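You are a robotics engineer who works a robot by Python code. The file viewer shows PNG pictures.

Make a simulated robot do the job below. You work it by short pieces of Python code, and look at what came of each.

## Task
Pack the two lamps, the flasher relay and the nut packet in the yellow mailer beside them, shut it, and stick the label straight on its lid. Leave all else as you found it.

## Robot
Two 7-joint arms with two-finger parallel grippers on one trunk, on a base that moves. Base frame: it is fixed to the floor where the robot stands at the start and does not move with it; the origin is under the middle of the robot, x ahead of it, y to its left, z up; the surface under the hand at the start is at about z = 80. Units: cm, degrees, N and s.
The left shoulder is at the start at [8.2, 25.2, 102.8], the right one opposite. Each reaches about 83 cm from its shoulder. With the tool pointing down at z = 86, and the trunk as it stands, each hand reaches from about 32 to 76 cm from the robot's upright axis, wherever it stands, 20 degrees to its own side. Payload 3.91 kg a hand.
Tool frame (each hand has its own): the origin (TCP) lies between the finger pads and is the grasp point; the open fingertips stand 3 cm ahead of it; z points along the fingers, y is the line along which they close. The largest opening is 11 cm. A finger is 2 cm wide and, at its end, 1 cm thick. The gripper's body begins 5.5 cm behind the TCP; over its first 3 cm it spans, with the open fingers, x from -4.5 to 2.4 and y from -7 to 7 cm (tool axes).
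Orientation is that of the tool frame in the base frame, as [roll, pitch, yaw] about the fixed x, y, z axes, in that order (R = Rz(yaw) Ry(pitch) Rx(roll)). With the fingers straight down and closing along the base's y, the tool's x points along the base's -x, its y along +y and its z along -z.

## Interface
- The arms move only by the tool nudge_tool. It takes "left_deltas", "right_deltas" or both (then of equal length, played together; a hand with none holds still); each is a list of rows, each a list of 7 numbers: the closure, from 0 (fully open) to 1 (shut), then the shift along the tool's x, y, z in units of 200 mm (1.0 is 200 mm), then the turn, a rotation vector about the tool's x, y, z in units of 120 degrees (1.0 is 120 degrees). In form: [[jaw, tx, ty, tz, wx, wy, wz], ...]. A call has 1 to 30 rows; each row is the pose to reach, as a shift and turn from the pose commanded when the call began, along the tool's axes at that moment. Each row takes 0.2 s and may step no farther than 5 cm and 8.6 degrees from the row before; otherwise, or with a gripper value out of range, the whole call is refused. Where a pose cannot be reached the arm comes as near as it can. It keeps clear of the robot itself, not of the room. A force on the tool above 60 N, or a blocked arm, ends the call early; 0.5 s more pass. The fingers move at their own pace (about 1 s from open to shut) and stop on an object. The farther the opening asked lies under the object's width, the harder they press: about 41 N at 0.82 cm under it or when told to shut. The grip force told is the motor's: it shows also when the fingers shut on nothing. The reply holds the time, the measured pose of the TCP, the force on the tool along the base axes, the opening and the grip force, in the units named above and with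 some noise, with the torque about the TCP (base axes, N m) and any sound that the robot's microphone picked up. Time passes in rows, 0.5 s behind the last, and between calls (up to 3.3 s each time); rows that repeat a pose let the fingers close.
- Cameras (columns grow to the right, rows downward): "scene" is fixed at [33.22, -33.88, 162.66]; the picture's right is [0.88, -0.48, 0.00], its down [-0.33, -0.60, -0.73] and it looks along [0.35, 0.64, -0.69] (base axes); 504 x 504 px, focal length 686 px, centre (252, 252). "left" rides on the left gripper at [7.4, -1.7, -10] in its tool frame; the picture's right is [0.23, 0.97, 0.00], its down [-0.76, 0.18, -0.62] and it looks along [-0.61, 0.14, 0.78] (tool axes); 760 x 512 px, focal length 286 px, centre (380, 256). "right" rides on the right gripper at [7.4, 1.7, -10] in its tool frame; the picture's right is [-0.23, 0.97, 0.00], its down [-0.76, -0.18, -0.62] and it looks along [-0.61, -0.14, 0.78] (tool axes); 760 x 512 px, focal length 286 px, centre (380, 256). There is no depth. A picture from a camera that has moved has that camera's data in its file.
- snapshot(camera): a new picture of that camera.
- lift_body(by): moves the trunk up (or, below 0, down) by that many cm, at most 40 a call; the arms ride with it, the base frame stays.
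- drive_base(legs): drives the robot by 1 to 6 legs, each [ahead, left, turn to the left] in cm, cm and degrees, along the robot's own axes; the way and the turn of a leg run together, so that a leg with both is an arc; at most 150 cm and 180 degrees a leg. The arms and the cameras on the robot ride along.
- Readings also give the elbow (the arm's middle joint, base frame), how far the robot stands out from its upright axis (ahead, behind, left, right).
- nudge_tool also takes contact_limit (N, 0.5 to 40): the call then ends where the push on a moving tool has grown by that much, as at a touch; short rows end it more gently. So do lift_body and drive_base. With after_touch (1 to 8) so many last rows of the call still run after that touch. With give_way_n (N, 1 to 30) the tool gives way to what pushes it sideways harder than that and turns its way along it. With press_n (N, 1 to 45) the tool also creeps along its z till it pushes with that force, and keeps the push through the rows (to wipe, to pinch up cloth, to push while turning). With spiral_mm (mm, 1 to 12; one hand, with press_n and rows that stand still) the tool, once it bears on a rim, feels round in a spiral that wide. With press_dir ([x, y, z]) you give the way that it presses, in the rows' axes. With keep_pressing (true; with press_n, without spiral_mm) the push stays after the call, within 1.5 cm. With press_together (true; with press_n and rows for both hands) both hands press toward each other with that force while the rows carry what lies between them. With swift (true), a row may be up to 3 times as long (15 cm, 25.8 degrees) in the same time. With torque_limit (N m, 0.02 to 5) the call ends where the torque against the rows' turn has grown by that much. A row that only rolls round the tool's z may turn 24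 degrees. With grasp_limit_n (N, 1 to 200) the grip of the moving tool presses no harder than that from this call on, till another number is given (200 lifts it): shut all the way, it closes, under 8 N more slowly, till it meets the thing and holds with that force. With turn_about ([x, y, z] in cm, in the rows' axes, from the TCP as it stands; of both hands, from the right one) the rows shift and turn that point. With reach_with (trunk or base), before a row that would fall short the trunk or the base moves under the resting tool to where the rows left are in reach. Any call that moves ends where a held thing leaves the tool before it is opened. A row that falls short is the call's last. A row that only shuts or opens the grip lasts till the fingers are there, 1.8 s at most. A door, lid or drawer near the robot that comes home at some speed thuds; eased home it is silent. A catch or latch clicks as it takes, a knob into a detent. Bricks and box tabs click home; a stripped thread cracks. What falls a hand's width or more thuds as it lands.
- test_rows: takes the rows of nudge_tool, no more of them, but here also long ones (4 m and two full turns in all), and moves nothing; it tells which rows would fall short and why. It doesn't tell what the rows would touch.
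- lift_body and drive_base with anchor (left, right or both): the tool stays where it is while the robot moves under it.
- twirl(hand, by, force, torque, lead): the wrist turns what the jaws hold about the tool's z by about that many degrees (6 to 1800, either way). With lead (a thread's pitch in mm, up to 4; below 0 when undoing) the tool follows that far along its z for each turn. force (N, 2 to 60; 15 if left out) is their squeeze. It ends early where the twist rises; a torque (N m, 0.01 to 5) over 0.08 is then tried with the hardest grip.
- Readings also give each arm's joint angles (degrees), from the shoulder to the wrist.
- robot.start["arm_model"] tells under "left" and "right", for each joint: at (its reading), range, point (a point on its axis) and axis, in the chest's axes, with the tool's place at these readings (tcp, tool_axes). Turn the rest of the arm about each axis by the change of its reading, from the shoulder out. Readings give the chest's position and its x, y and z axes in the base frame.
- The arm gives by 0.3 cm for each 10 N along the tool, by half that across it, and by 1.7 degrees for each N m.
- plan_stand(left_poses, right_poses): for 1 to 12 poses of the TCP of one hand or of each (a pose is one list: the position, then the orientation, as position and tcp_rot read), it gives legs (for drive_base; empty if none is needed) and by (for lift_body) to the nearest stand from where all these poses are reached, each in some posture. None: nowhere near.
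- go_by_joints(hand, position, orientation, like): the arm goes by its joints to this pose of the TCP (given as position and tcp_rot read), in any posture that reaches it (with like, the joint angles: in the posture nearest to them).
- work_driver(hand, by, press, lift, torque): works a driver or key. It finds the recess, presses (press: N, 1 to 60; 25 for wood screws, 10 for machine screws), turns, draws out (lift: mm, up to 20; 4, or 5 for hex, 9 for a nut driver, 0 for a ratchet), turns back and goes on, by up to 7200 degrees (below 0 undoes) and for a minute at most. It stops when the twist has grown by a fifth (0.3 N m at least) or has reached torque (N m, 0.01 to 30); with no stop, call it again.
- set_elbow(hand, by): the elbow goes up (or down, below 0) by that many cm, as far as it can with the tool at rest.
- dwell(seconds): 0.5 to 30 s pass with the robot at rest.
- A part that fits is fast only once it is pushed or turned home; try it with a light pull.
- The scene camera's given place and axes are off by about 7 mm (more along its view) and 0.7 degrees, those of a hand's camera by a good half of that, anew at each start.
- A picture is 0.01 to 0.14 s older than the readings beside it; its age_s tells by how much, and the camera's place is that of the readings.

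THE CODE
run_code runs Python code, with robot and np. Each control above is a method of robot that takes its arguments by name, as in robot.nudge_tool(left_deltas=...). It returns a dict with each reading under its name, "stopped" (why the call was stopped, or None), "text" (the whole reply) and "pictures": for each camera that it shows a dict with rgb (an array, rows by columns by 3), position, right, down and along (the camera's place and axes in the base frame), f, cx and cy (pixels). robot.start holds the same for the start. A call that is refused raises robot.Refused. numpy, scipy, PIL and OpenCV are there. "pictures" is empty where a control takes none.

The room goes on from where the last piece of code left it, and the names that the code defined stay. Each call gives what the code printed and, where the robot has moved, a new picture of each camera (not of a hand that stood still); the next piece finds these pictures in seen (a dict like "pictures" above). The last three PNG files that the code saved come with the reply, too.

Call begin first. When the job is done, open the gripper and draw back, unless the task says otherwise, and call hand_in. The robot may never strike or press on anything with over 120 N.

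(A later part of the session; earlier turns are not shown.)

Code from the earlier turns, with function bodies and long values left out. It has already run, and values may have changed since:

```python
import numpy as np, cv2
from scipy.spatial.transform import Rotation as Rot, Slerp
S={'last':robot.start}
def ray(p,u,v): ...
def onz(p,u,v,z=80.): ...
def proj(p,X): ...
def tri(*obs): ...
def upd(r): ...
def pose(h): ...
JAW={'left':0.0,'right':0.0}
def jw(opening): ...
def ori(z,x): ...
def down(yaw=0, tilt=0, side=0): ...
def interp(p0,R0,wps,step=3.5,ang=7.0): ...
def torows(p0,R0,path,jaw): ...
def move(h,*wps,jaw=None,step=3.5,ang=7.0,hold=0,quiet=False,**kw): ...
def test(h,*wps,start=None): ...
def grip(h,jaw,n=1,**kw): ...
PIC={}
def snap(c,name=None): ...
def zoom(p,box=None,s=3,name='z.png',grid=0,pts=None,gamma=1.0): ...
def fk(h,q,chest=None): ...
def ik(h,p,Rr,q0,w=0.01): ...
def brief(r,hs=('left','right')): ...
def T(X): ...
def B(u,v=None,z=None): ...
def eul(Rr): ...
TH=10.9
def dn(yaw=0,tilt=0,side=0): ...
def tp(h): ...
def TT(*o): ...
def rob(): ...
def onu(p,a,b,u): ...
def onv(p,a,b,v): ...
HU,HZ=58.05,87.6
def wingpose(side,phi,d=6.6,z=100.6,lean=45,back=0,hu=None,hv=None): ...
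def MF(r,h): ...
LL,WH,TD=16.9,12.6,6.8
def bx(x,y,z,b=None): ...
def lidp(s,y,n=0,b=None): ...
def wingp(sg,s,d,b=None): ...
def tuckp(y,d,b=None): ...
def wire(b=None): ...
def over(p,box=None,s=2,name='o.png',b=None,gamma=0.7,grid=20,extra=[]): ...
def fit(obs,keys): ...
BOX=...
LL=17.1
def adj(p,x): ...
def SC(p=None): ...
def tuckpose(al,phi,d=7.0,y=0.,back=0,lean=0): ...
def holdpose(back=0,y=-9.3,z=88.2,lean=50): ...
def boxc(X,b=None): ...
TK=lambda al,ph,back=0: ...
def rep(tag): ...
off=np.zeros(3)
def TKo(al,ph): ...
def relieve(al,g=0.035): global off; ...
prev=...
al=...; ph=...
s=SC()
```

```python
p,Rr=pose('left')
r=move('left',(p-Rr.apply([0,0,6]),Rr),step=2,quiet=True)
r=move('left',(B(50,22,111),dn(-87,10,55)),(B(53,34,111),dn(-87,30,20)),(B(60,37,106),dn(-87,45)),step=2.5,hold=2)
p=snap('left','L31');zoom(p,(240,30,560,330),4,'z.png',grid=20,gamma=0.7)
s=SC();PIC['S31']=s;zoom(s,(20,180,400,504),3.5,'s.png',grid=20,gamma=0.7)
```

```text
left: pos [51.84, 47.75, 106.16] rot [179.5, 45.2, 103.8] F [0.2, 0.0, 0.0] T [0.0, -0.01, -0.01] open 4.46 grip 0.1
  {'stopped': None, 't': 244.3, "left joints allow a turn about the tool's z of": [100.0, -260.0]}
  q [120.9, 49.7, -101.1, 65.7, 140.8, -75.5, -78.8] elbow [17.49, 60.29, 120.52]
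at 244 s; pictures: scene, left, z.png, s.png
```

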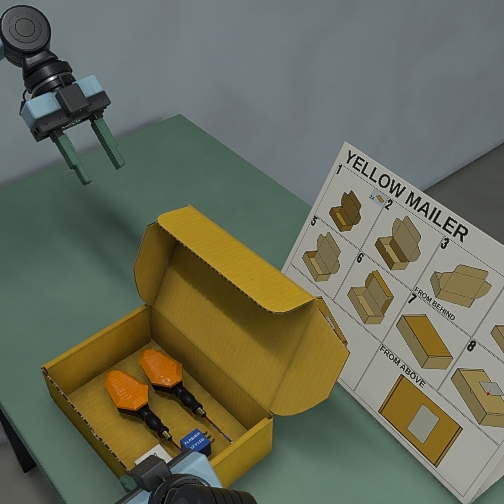

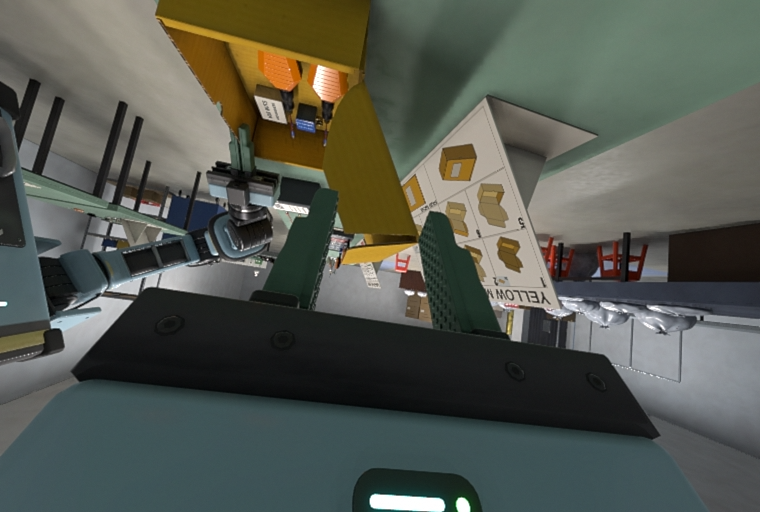

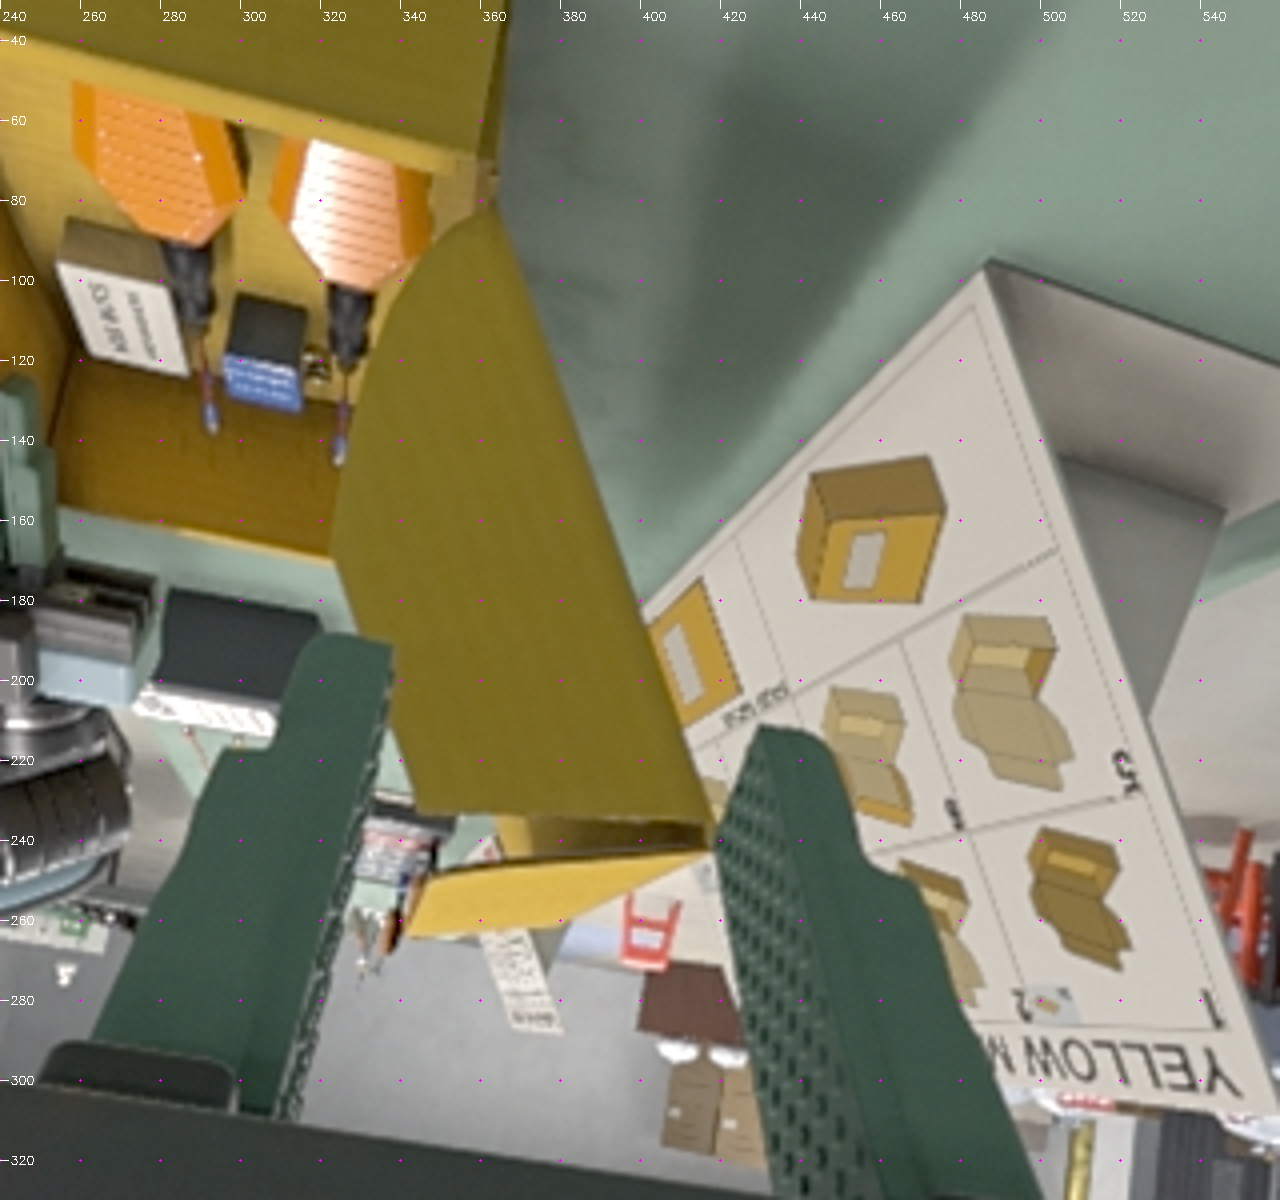

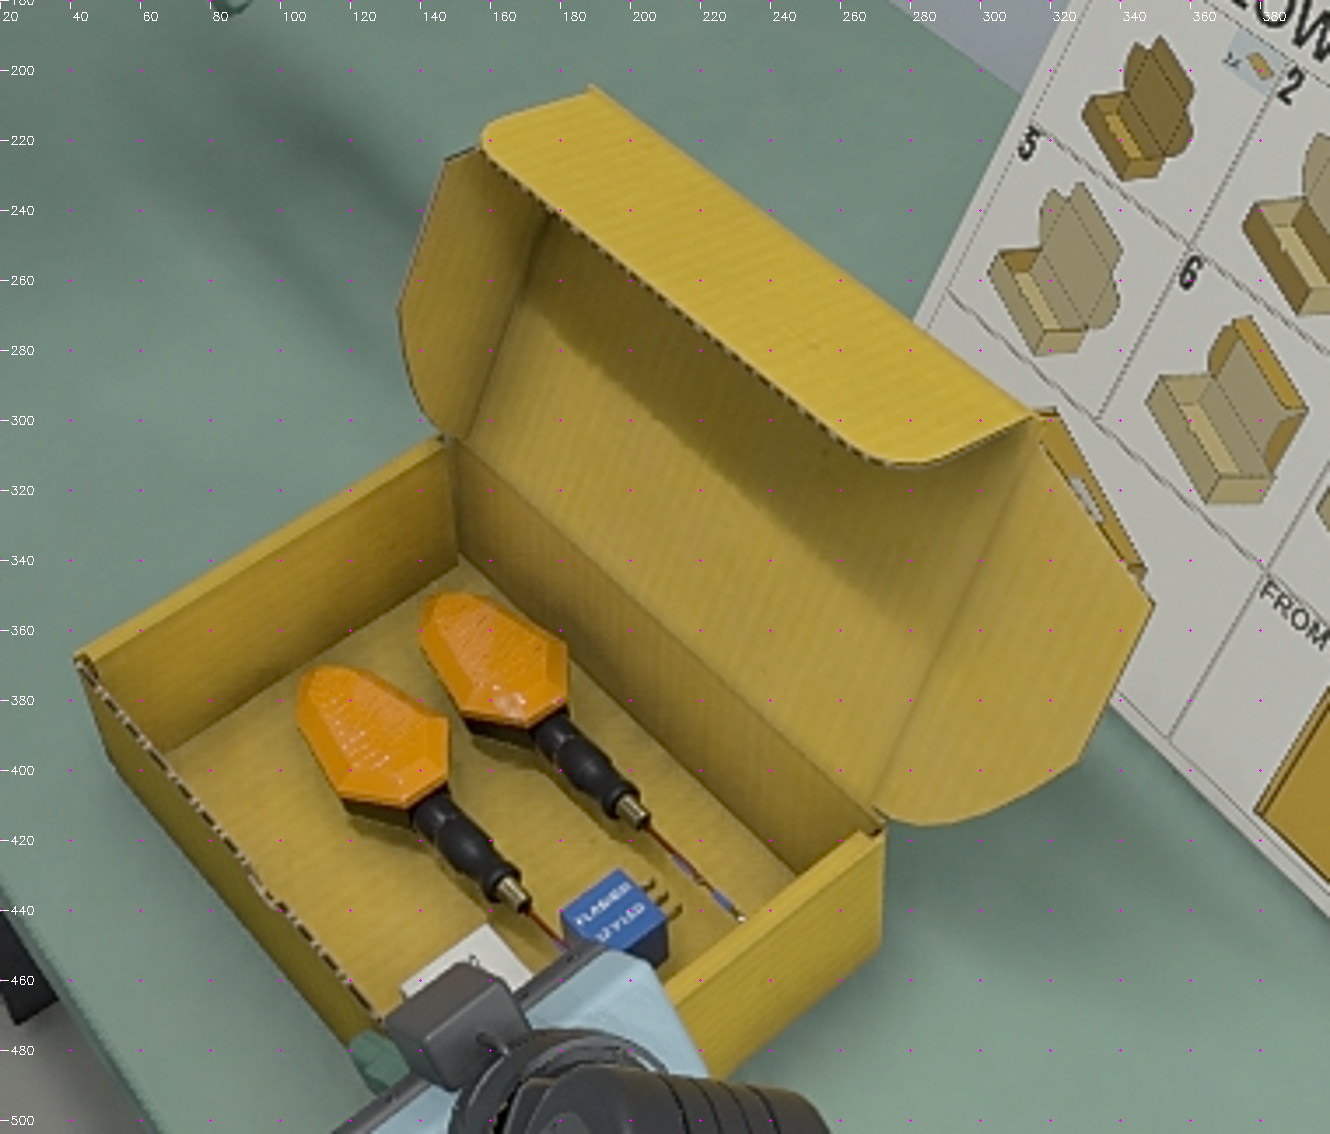

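```python
L31=PIC['L31']
def ony(p,a,b,y,bb=None):
    o,d=ray(p,a,b);o1=boxc(o,bb);d1=boxc(o+d,bb)-o1;return o1+d1*(y-o1[1])/d1[1]
P={n:ony(L31,*a) for n,a in dict(hinge=(362,78,12.7),wallback=(363,74,13.8),crease=(417,243,12.5),tip=(346,249,10.2),fartip=(341,264,-10.2),farcrease=(380,261,-12.4),wingtop=(344,233,12.5),winglow=(323,167,12.5),frontwall=(157,15,13.4)).items()}
for n,v in P.items(): print(n,v)
def ang(a,b): d=b-a;return np.degrees(np.arctan2(d[2],-d[0]))
al=ang(P['hinge'],P['crease']);print('alpha',al,'beta',ang(P['crease'],P['tip']),ang(P['farcrease'],P['fartip']))
print('L',np.linalg.norm((P['crease']-P['hinge'])[[0,2]]),'tip radius',np.linalg.norm((P['tip']-P['hinge'])[[0,2]]),'wall',np.linalg.norm((P['frontwall']-P['hinge'])[[0,2]]))
s=PIC['S31']
b=fit([(s,lambda b:lidp(LL,WH,0,b),(189.5,204.5)),(s,lambda b:lidp(LL,-WH,0,b),(318,299)),(s,lambda b:wingp(-1,14.1,6.7,b),(349.5,352.5)),(s,lambda b:wingp(1,14.1,6.7,b),(147,225.5)),(s,lambda b:bx(-17.5,13.85,HZ,b),(41,366.5)),(s,lambda b:bx(0,-13.85,HZ,b),(273,417)),(s,lambda b:bx(0,13.85,HZ,b),(147,303.5)),(s,lambda b:tuckp(-10,TD,b),(264,308)),(s,lambda b:tuckp(10,TD,b),(162,226))],['u','v','yaw','al','wl','wr','tk'])
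```

```text
hinge [ 0.18 12.7  87.55]
wallback [ 0.23 13.8  87.97]
crease [  8.22  12.5  102.79]
tip [  1.61  10.2  104.31]
fartip [  1.73 -10.2  104.45]
farcrease [  8.64 -12.4  102.54]
wingtop [  1.11  12.5  103.15]
winglow [-1.91 12.5  97.3 ]
frontwall [-18.15  13.4   87.37]
alpha 117.80508722104258 beta 12.999051907544091 15.4284336108462
L 17.226854910703523 tip radius 16.823151446831172 wall 18.333004481152404
{'u': np.float64(58.78), 'v': np.float64(10.39), 'yaw': np.float64(3.52), 'al': np.float64(120.07), 'wl': np.float64(94.07), 'wr': np.float64(2.98), 'tk': np.float64(107.75)} res [-1.2 -0.4  1.4  1.   0.1  0.3  0.6 -0.8  0.6 -0.8  0.6  1.1 -1.7 -1.4  0.5 -0.1 -1.5  0.1]
at 244 s; pictures: none, as the robot has not moved
```

```python
BOX.update(u=58.65,v=10.3,yaw=3.2,al=118.5,tk=104,wl=92,wr=2)
r=grip('right',jw(2.6),n=2)
p,Rr=pose('right')
r=move('right',(p-Rr.apply([0,0,7]),Rr),step=2,quiet=True)
r=move('right',(B(46,-16,102),dn(92,50)),jaw=jw(4.5),step=2.5)
def wpose(sg,phi,s=11.0,d=6.6,lean=80,back=0):
    b=dict(BOX,wl=phi,wr=phi)
    Rr=Rot.from_euler('z',TH+BOX['yaw'],degrees=True)*Rot.from_euler('y',BOX['al']-90,degrees=True)*down(sg*(-90+phi),lean)
    return wingp(sg,s,d,b)-Rr.apply([0,0,back]),Rr
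for f in(0,45,90,135):
    p,Rr=wpose(-1,f);print(f,T(p),T(Rr.apply([0,0,1])),'wrist',T(p-Rr.apply([0,0,19])))
test('right',wpose(-1,2,back=7),*[wpose(-1,f) for f in range(2,140,15)])
```

```text
right: pos [40.5, 7.95, 87.54] rot [179.8, 49.7, -76.4] F [-1.1, 0.5, -0.7] T [0.01, 0.01, 0.04] open 2.59 grip 0.1
  {'stopped': None, 't': 245.0, "right joints allow a turn about the tool's z of": [260.0, -120.0]}
  q [73.6, 46.5, -73.5, 112.2, 92.7, -46.9, -43.4] elbow [32.89, -34.7, 102.41]
 right: pos [48.4, -7.09, 102.07] rot [179.6, 50.3, -77.0] F [0.2, 0.5, 0.2] T [0.02, 0.01, -0.01] open 4.47 grip 0.1
  {'stopped': None, 't': 248.2, "right joints allow a turn about the tool's z of": [240.0, -120.0]}
  q [84.2, 64.8, -59.1, 106.4, 122.0, -68.9, -59.6] elbow [29.35, -42.5, 110.55]
0 [64.96 -8.58 97.27] [-0.14  0.98 -0.15] wrist [ 67.58 -27.17 100.17]
45 [60.76 -6.88 99.49] [ 0.49  0.72 -0.48] wrist [ 51.46 -20.65 108.71]
90 [ 58.8   -2.31 100.42] [ 0.78  0.04 -0.62] wrist [ 43.96  -3.14 112.24]
135 [60.24  2.44 99.49] [ 0.57 -0.67 -0.48] wrist [ 49.46  15.09 108.71]
right hand would fall short: row 1, 2 (row 1: the arm is stretched; short by 1.4 cm and 3.0 degrees; another posture of the arm reaches the last pose; with reach_with the robot looks for a place from which the rows are in reach)
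at 248 s; pictures: scene, right
```

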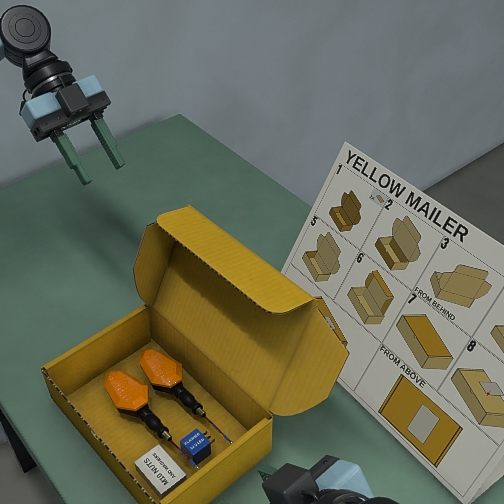

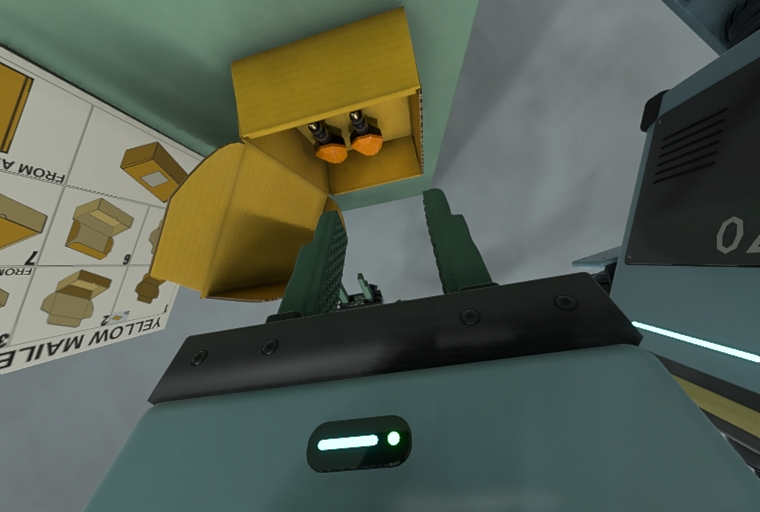

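```python
PIC['R32']=seen['right']
r=upd(robot.drive_base(legs=[[7,0,0]],contact_limit=10));print(rob(),r['stopped'])
t=test('right',wpose(-1,2,back=7),*[wpose(-1,f) for f in range(2,140,15)])
if 'every row' in t['text']:
    r=move('right',wpose(-1,2,back=7),step=2,hold=2)
    p=snap('right','R33');over(p,(180,0,560,330),3.5)
    print(tp('right'),T(r['right_elbow']))
```

```text
[ 7.24  6.67 -0.1 ] None
every row is in reach
 right: pos [67.19, -2.68, 98.47] rot [109.7, 59.5, -145.7] F [0.3, 0.0, -0.6] T [-0.01, -0.01, -0.01] open 4.47 grip 0.0
  {'stopped': None, 't': 252.4, "right joints allow a turn about the tool's z of": [240.0, -120.0]}
  q [82.3, 39.5, -56.8, 56.6, 144.3, -84.5, -63.1] elbow [43.48, -29.67, 104.6]
[ 65.47 -15.34  98.47] [ 37.09 -37.36 104.6 ]
at 252 s; pictures: scene, right, left, o.png
```

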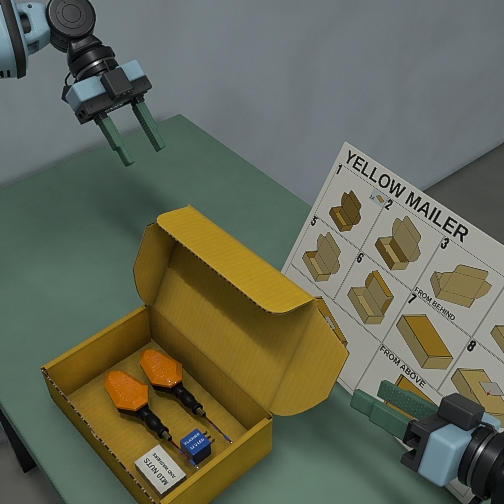

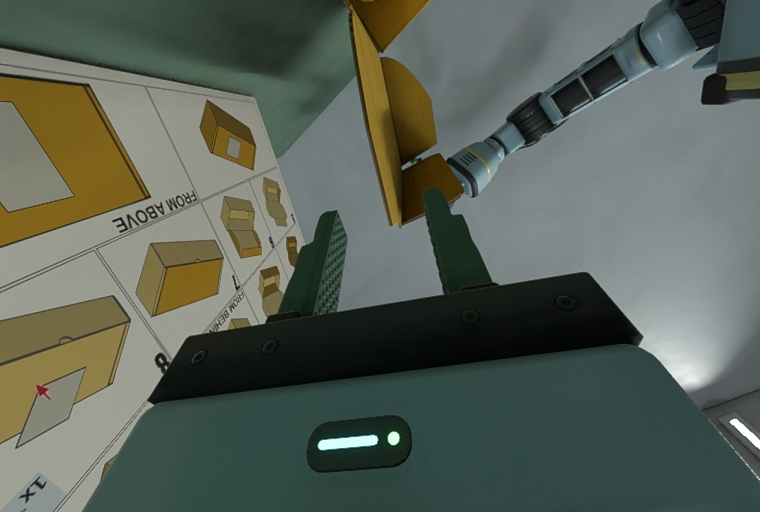

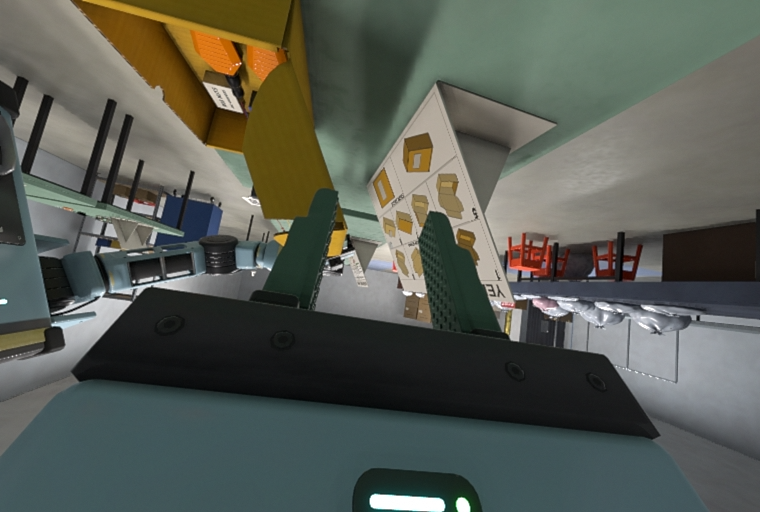

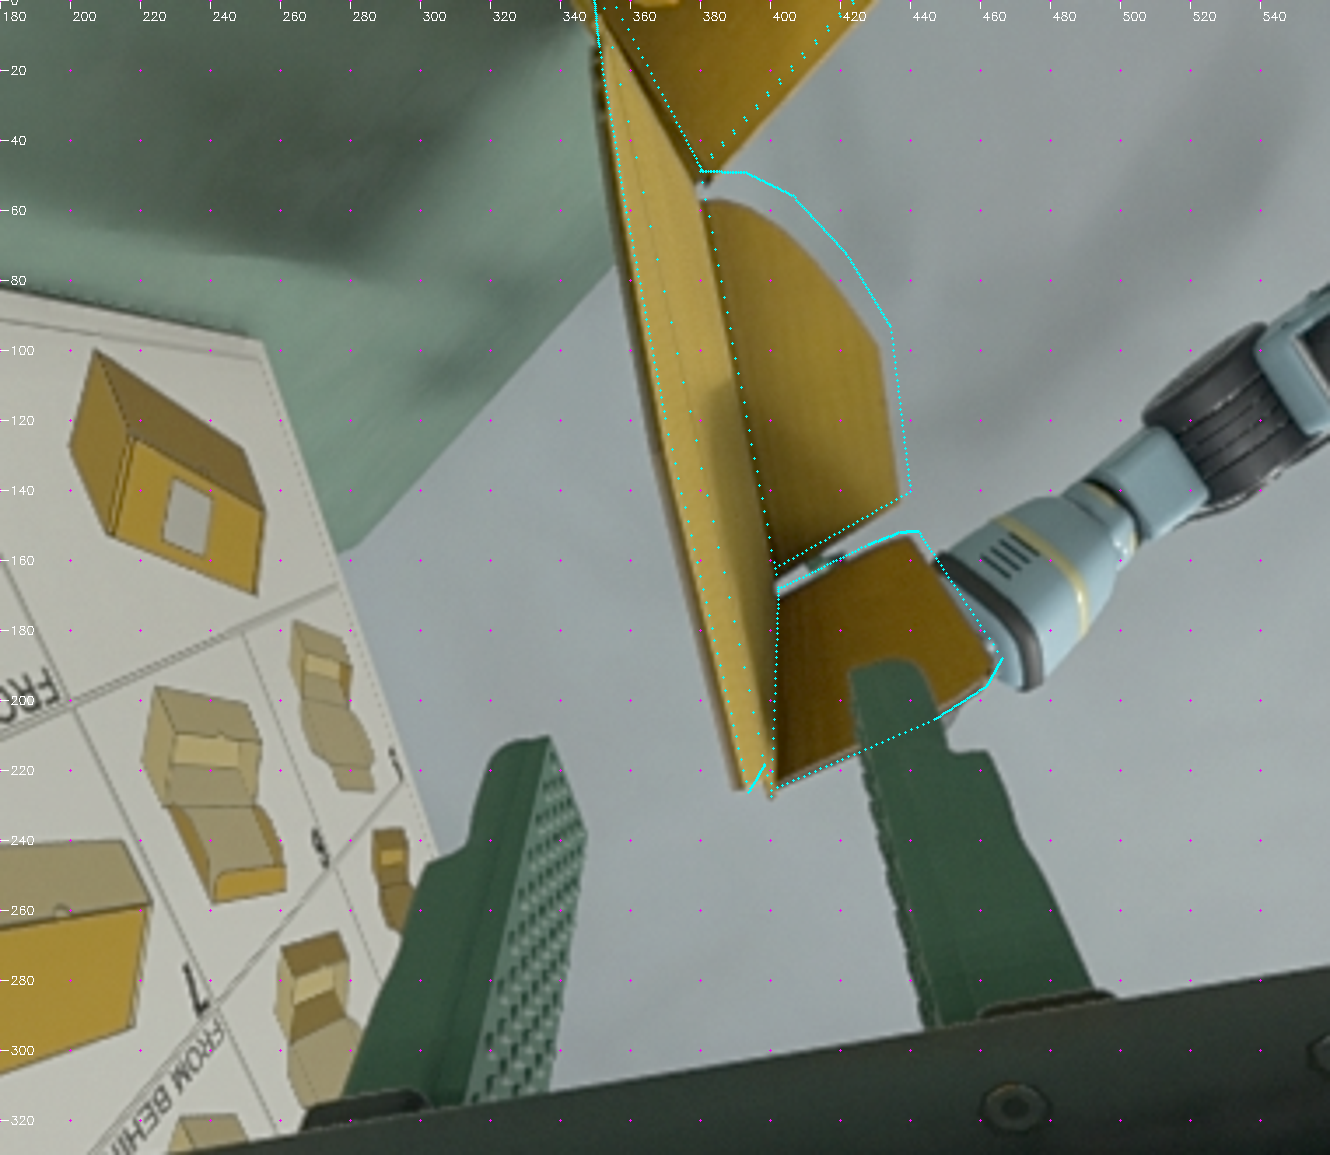

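```python
PIC['L33']=seen['left']
r=move('right',wpose(-1,1),step=1.5,contact_limit=4,hold=1)
r=grip('right',1.0,n=3,grasp_limit_n=12)
def repR(tag):
    r=S['last'];print(tag,tp('right'),'FR',MF(r,'right'),'TR',T(r['right_wrist_torque']),r['right_opening'],r['right_joint angles'],T(r['right_elbow']))
    return r['stopped'] or np.linalg.norm(MF(r,'right'))>8
for f in(15,30,45,60,75,90,105):
    r=move('right',wpose(-1,f-7.5),wpose(-1,f),ang=4,hold=2,quiet=True)
    if repR(f):break
s=SC();over(s,(20,180,400,504),3.5,'s.png',b=dict(BOX,wr=f))
```

```text
right: pos [65.5, 3.77, 97.5] rot [108.8, 59.9, -145.3] F [-0.3, -0.1, 0.2] T [-0.03, 0.0, -0.01] open 4.47 grip 0.0
  {'stopped': None, 't': 255.5, "right joints allow a turn about the tool's z of": [240.0, -120.0]}
  q [79.9, 35.1, -56.3, 62.3, 141.4, -77.2, -60.7] elbow [43.49, -27.49, 102.73]
 right: pos [65.49, 3.76, 97.51] rot [108.8, 59.9, -145.3] F [0.0, 0.9, -0.8] T [0.03, 0.03, -0.03] open 0.24 grip 14.0
  {'stopped': None, 't': 258.9, "right joints allow a turn about the tool's z of": [240.0, -120.0]}
  q [79.9, 35.1, -56.3, 62.3, 141.4, -77.2, -60.7] elbow [43.49, -27.49, 102.73]
15 [63.44 -8.56 98.2 ] FR [ 2.5  -0.33  4.96] TR [ 0.12 -0.    0.09] 0.24 [76.6, 45.4, -57.1, 83.5, 134.7, -56.0, -48.1] [ 33.75 -39.67 103.83]
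30 [62.09 -7.86 99.03] FR [ 0.89 -2.9   6.68] TR [-0.05  0.09  0.21] 0.28 [81.9, 54.0, -67.0, 100.7, 119.8, -35.2, -26.7] [ 32.11 -43.25 107.25]
45 [60.69 -6.93 99.66] FR [ 1.38 -3.32 11.91] TR [ 0.27 -0.01  0.07] 0.23 [95.0, 57.8, -83.4, 114.5, 75.3, -24.4, 25.0] [ 32.21 -44.6  111.39]
at 263 s; pictures: scene, right, s.png
```

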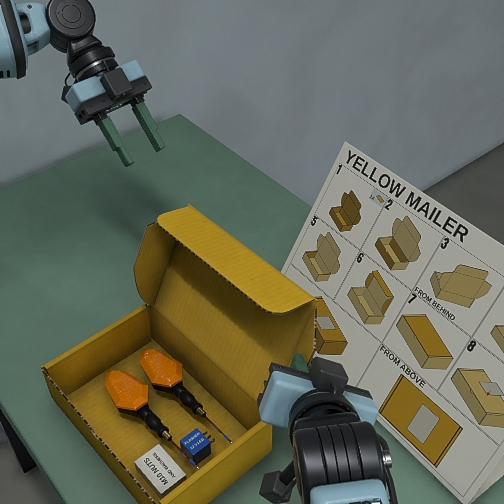

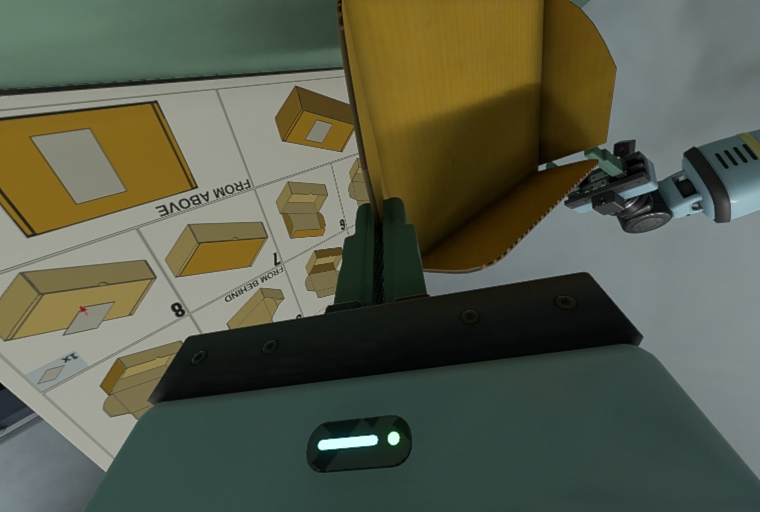

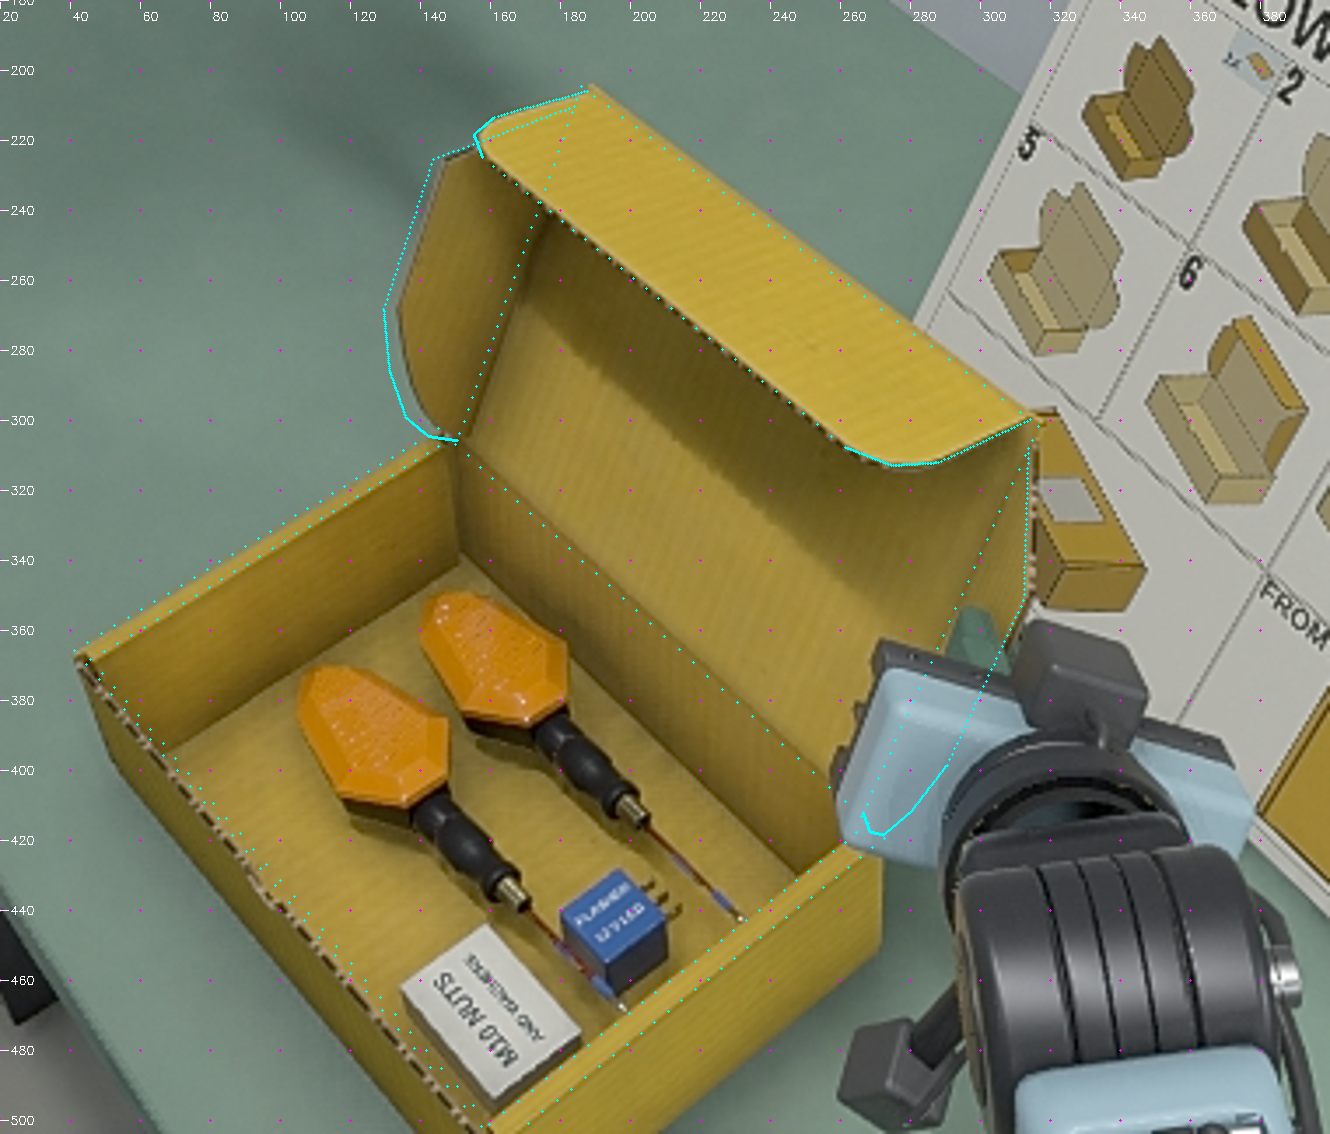

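```python
def step(h,frm,*wps,step=1.5,ang=4,hold=2,**kw):
    path=interp(frm[0],frm[1],wps,step,ang);path+=[path[-1]]*hold
    return upd(robot.nudge_tool(**{h+'_deltas':torows(frm[0],frm[1],path,JAW[h])},**kw))
def ease(h,g=0.02,n=2):
    for i in range(n):
        r=S['last'];F=np.array(r.get(h+'_mean force',r[h+'_contact_force']))
        if np.linalg.norm(F)<2.5:break
        p,Rr=pose(h);step(h,(p,Rr),(p+g*F,Rr),hold=3)
ease('right',0.018,3);repR('eased')
prev=45
for f in(60,75,90,105,120):
    r=step('right',wpose(-1,prev),wpose(-1,f-7.5),wpose(-1,f),hold=3);prev=f
    if r['stopped']:print(r['stopped']);break
    repR(f);ease('right',0.015,1)
    if repR(' e'):break
s=SC();over(s,(20,180,400,504),3.5,'s.png',b=dict(BOX,wr=f))
```

```text
eased [60.8  -6.89 99.62] FR [ 0.81 -0.62  3.72] TR [ 0.26 -0.03  0.05] 0.23 [95.3, 57.7, -83.4, 114.3, 76.2, -24.9, 24.6] [ 32.49 -44.79 111.21]
60 [ 59.72  -5.49 100.27] FR [ 0.41 -0.72  4.08] TR [0.2  0.01 0.06] 0.23 [92.9, 53.5, -78.5, 123.5, 43.2, -45.7, 59.5] [ 33.76 -43.27 110.16]
 e [ 59.72  -5.49 100.27] FR [-0.16 -0.78  3.63] TR [0.17 0.01 0.04] 0.23 [92.9, 53.5, -78.5, 123.5, 43.3, -45.7, 59.4] [ 33.76 -43.27 110.16]
75 [ 59.04  -3.94 100.53] FR [-0.82 -1.34  3.9 ] TR [ 0.15  0.12 -0.02] 0.23 [94.4, 44.4, -78.9, 127.1, 31.7, -70.2, 74.0] [ 37.5  -39.32 109.44]
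 e [ 59.04  -3.94 100.53] FR [-0.65 -0.78  3.94] TR [0.14 0.06 0.  ] 0.23 [94.4, 44.4, -78.9, 127.1, 31.7, -70.2, 74.0] [ 37.5  -39.32 109.44]
90 [ 58.58  -2.2  100.69] FR [-0.56  0.09  3.84] TR [0.16 0.06 0.07] 0.23 [96.0, 32.7, -81.0, 124.8, 26.3, -92.7, 82.4] [ 41.09 -33.59 108.87]
 e [ 58.59  -2.19 100.69] FR [-1.14  0.57  3.99] TR [0.2  0.06 0.02] 0.23 [96.0, 32.7, -80.9, 124.7, 26.4, -92.7, 82.3] [ 41.09 -33.59 108.87]
105 [ 58.8   -0.47 100.64] FR [0.03 0.56 4.17] TR [ 0.26  0.04 -0.02] 0.24 [97.5, 20.8, -83.9, 116.3, 24.7, -110.0, 87.7] [ 44.08 -27.07 109.26]
 e [ 58.76  -0.47 100.64] FR [1.13 1.11 2.52] TR [ 0.28 -0.15  0.02] 0.24 [97.5, 20.8, -84.0, 116.5, 24.5, -110.0, 87.8] [ 43.67 -27.02 109.19]
120 [ 59.31   1.29 100.22] FR [0.33 2.65 5.11] TR [0.28 0.05 0.01] 0.24 [111.5, 9.5, -99.1, 104.0, 40.0, -115.4, 104.4] [ 45.7  -20.54 115.96]
 e [ 59.37   1.12 100.27] FR [-0.02  2.13  4.11] TR [ 0.23 -0.01  0.04] 0.25 [112.3, 9.3, -100.1, 103.7, 41.2, -114.4, 105.2] [ 46.01 -20.52 116.  ]
at 278 s; pictures: scene, right, s.png
```

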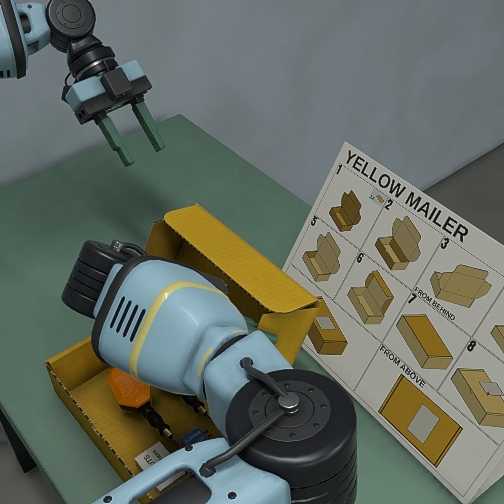

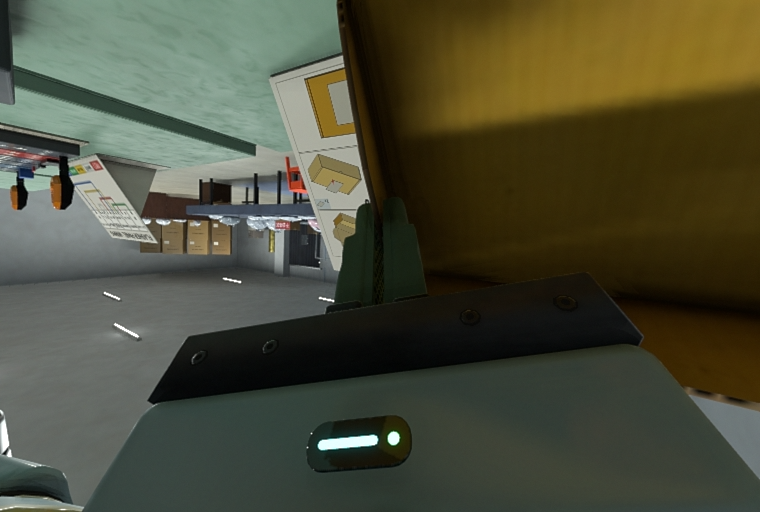

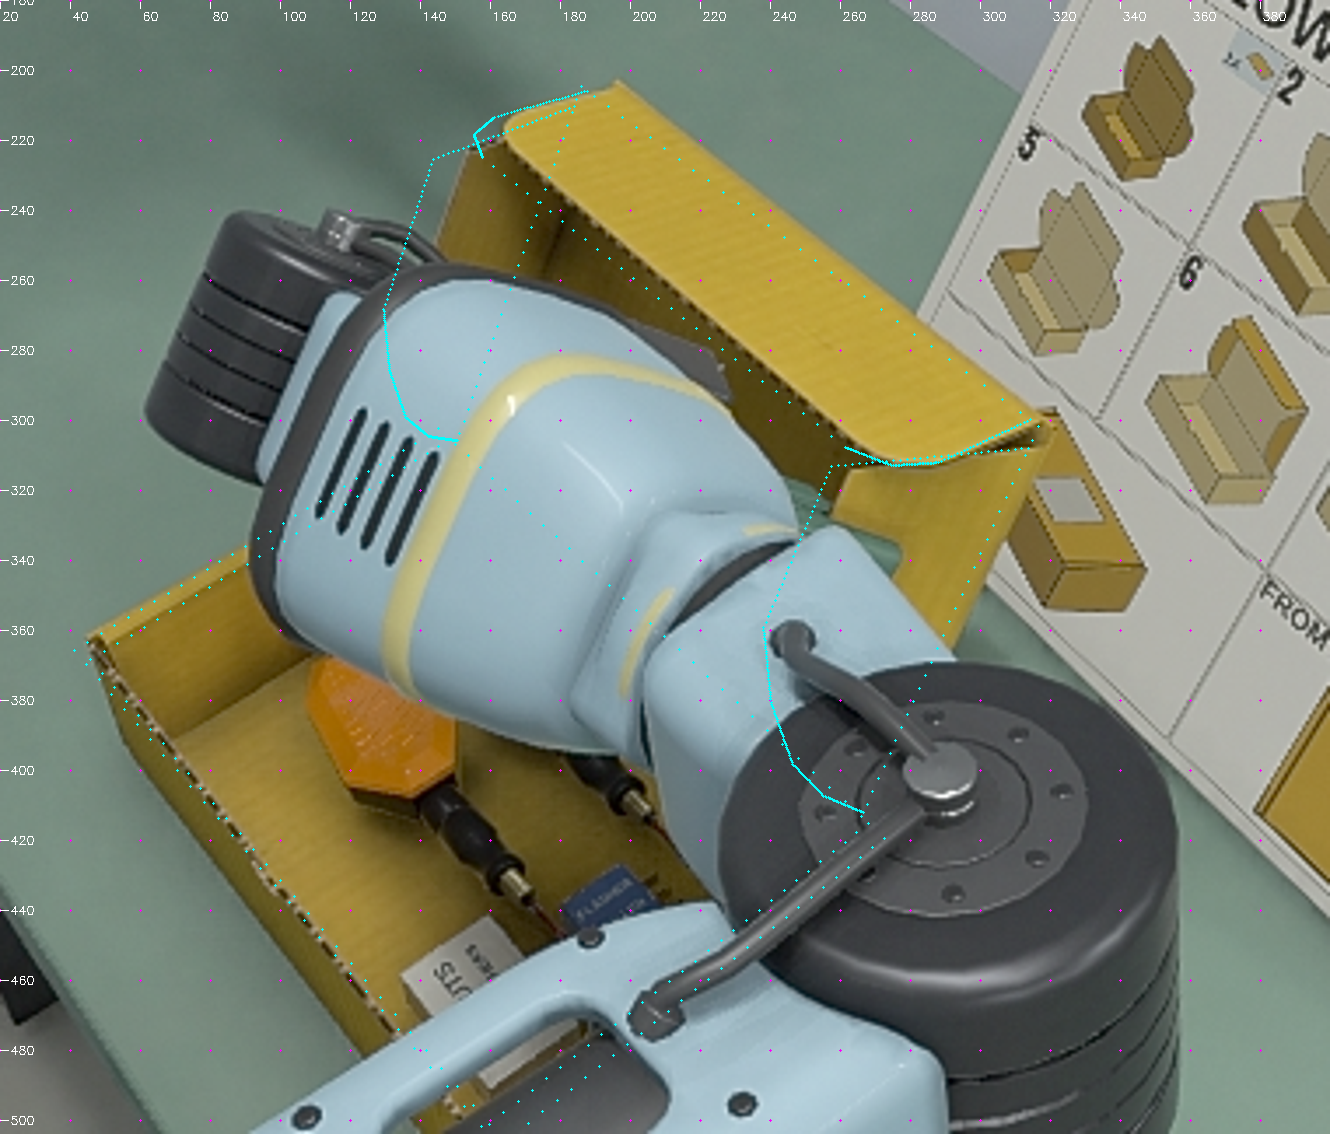

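```python
r=upd(robot.set_elbow(hand='right',by=8));repR('elbow')
def rel(h,frm,to):
    p,Rr=pose(h);return p+(to[0]-frm[0]),Rr*(frm[1].inv()*to[1])
t=test('right',*[rel('right',wpose(-1,120),wpose(-1,f)) for f in(126,132,138)])
prev=120
if 'every row' in t['text']:
  for f in(128,137):
    r=step('right',wpose(-1,prev),wpose(-1,f),ang=3,hold=3);prev=f
    if repR(f):break
s=SC();over(s,(20,180,400,504),3.5,'s.png',b=dict(BOX,wr=prev))
```

```text
elbow [ 59.39   1.1  100.26] FR [1.13 1.11 5.1 ] TR [ 0.2  -0.08  0.05] 0.25 [127.2, 4.5, -115.6, 103.7, 56.8, -101.7, 116.8] [ 45.37 -18.16 124.16]
every row is in reach
128 [ 59.55   1.82 100.2 ] FR [0.87 1.2  3.61] TR [ 0.2  -0.05  0.  ] 0.26 [128.6, -2.2, -118.9, 95.8, 64.0, -104.1, 118.6] [ 45.   -14.04 124.41]
137 [60.49  2.68 99.74] FR [0.06 1.84 4.36] TR [0.22 0.05 0.01] 0.27 [128.1, -9.2, -122.7, 84.5, 70.8, -106.6, 118.0] [ 44.5  -10.22 124.  ]
at 281 s; pictures: scene, right, s.png
```

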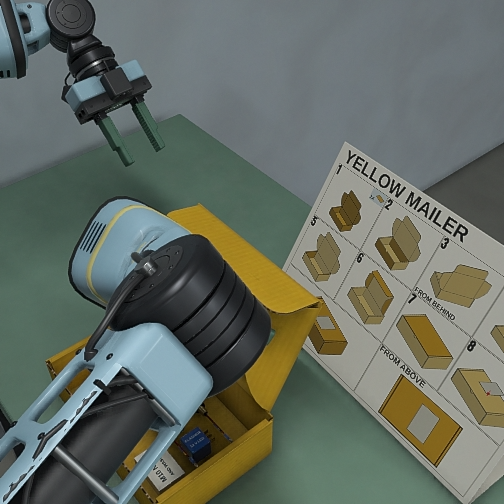

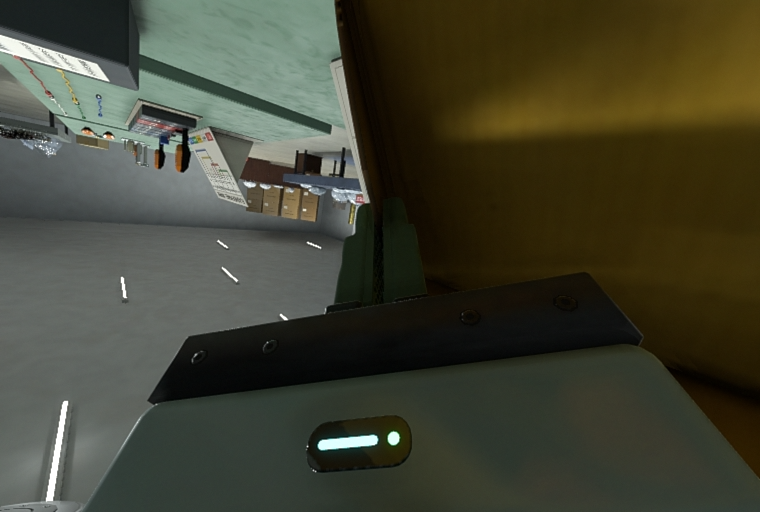

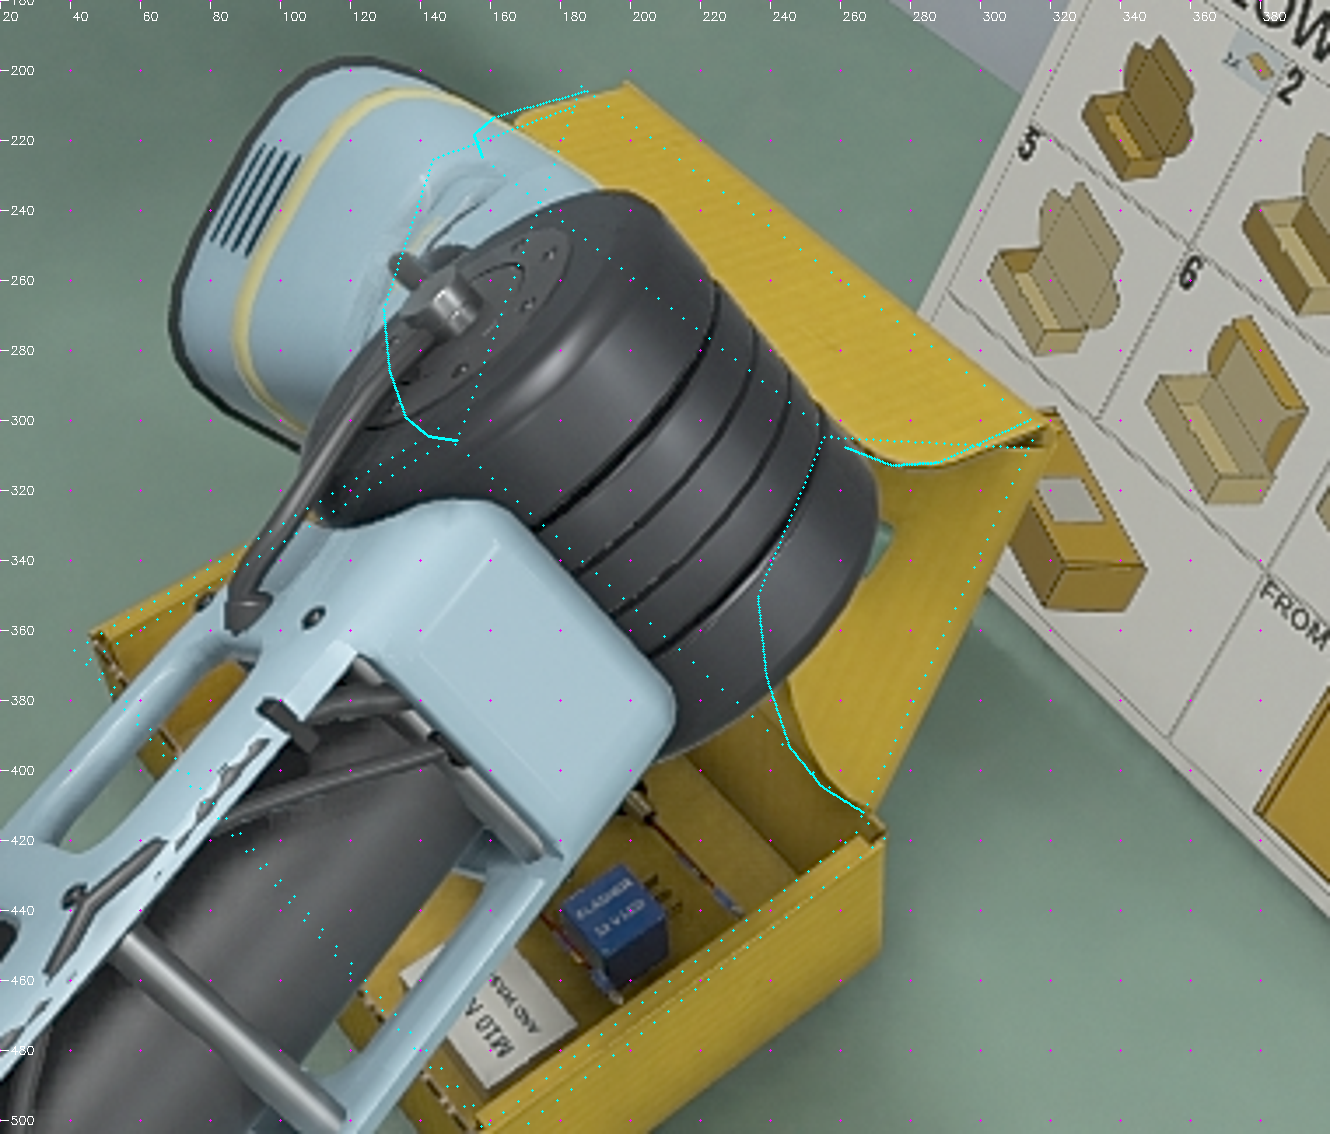

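```python
r=upd(robot.dwell(seconds=2))
for f in(125,112,102):
    r=step('right',wpose(-1,prev),wpose(-1,f),ang=3,hold=3);prev=f
    if repR(f):break
r=grip('right',jw(4.5),n=3)
p,Rr=pose('right')
r=move('right',(p-Rr.apply([0,0,6]),Rr),step=2,quiet=True)
r=move('right',(B(50,-2.5,104),dn(1.5,42)),step=2,hold=2)
p=snap('right','R34');zoom(p,(260,0,760,330),2.8,'z.png',grid=20,gamma=0.7)
s=PIC['S34']=SC();zoom(s,(20,180,400,504),3.5,'s.png',grid=20,gamma=0.7)
```

```text
125 [ 59.66   1.44 100.04] FR [1.32 0.9  1.68] TR [ 0.16 -0.17  0.05] 0.29 [131.5, -1.4, -121.1, 98.9, 64.7, -99.7, 119.7] [ 44.74 -14.31 125.91]
112 [ 59.09   0.2  100.37] FR [ 0.91 -0.83  2.44] TR [ 0.11 -0.11 -0.16] 0.29 [132.4, 7.1, -121.5, 110.4, 55.8, -90.8, 120.0] [ 44.02 -19.58 127.98]
102 [ 58.94  -0.88 100.62] FR [ 0.54 -0.93  0.38] TR [ 0.18 -0.08 -0.19] 0.29 [133.5, 14.3, -122.1, 117.5, 48.4, -83.3, 118.3] [ 43.59 -23.44 128.03]
 right: pos [58.05, 10.42, 100.58] rot [-169.7, 51.6, -168.7] F [-0.3, -0.2, -0.3] T [-0.02, -0.01, -0.03] open 4.51 grip 0.1
  {'stopped': None, 't': 289.4, "right joints allow a turn about the tool's z of": [150.0, -310.0]}
  q [133.5, 14.4, -122.1, 117.6, 48.4, -83.1, 117.8] elbow [47.31, -15.3, 128.44]
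 right: pos [49.59, 6.82, 103.97] rot [-180.0, 42.2, -167.5] F [0.7, -0.1, 0.4] T [-0.01, 0.01, -0.01] open 4.51 grip 0.0
  {'stopped': None, 't': 291.7, "right joints allow a turn about the tool's z of": [90.0, -310.0]}
  q [139.9, 27.4, -114.9, 137.3, 56.8, -78.7, 115.0] elbow [45.9, -22.81, 130.52]
at 292 s; pictures: scene, right, z.png, s.png
```

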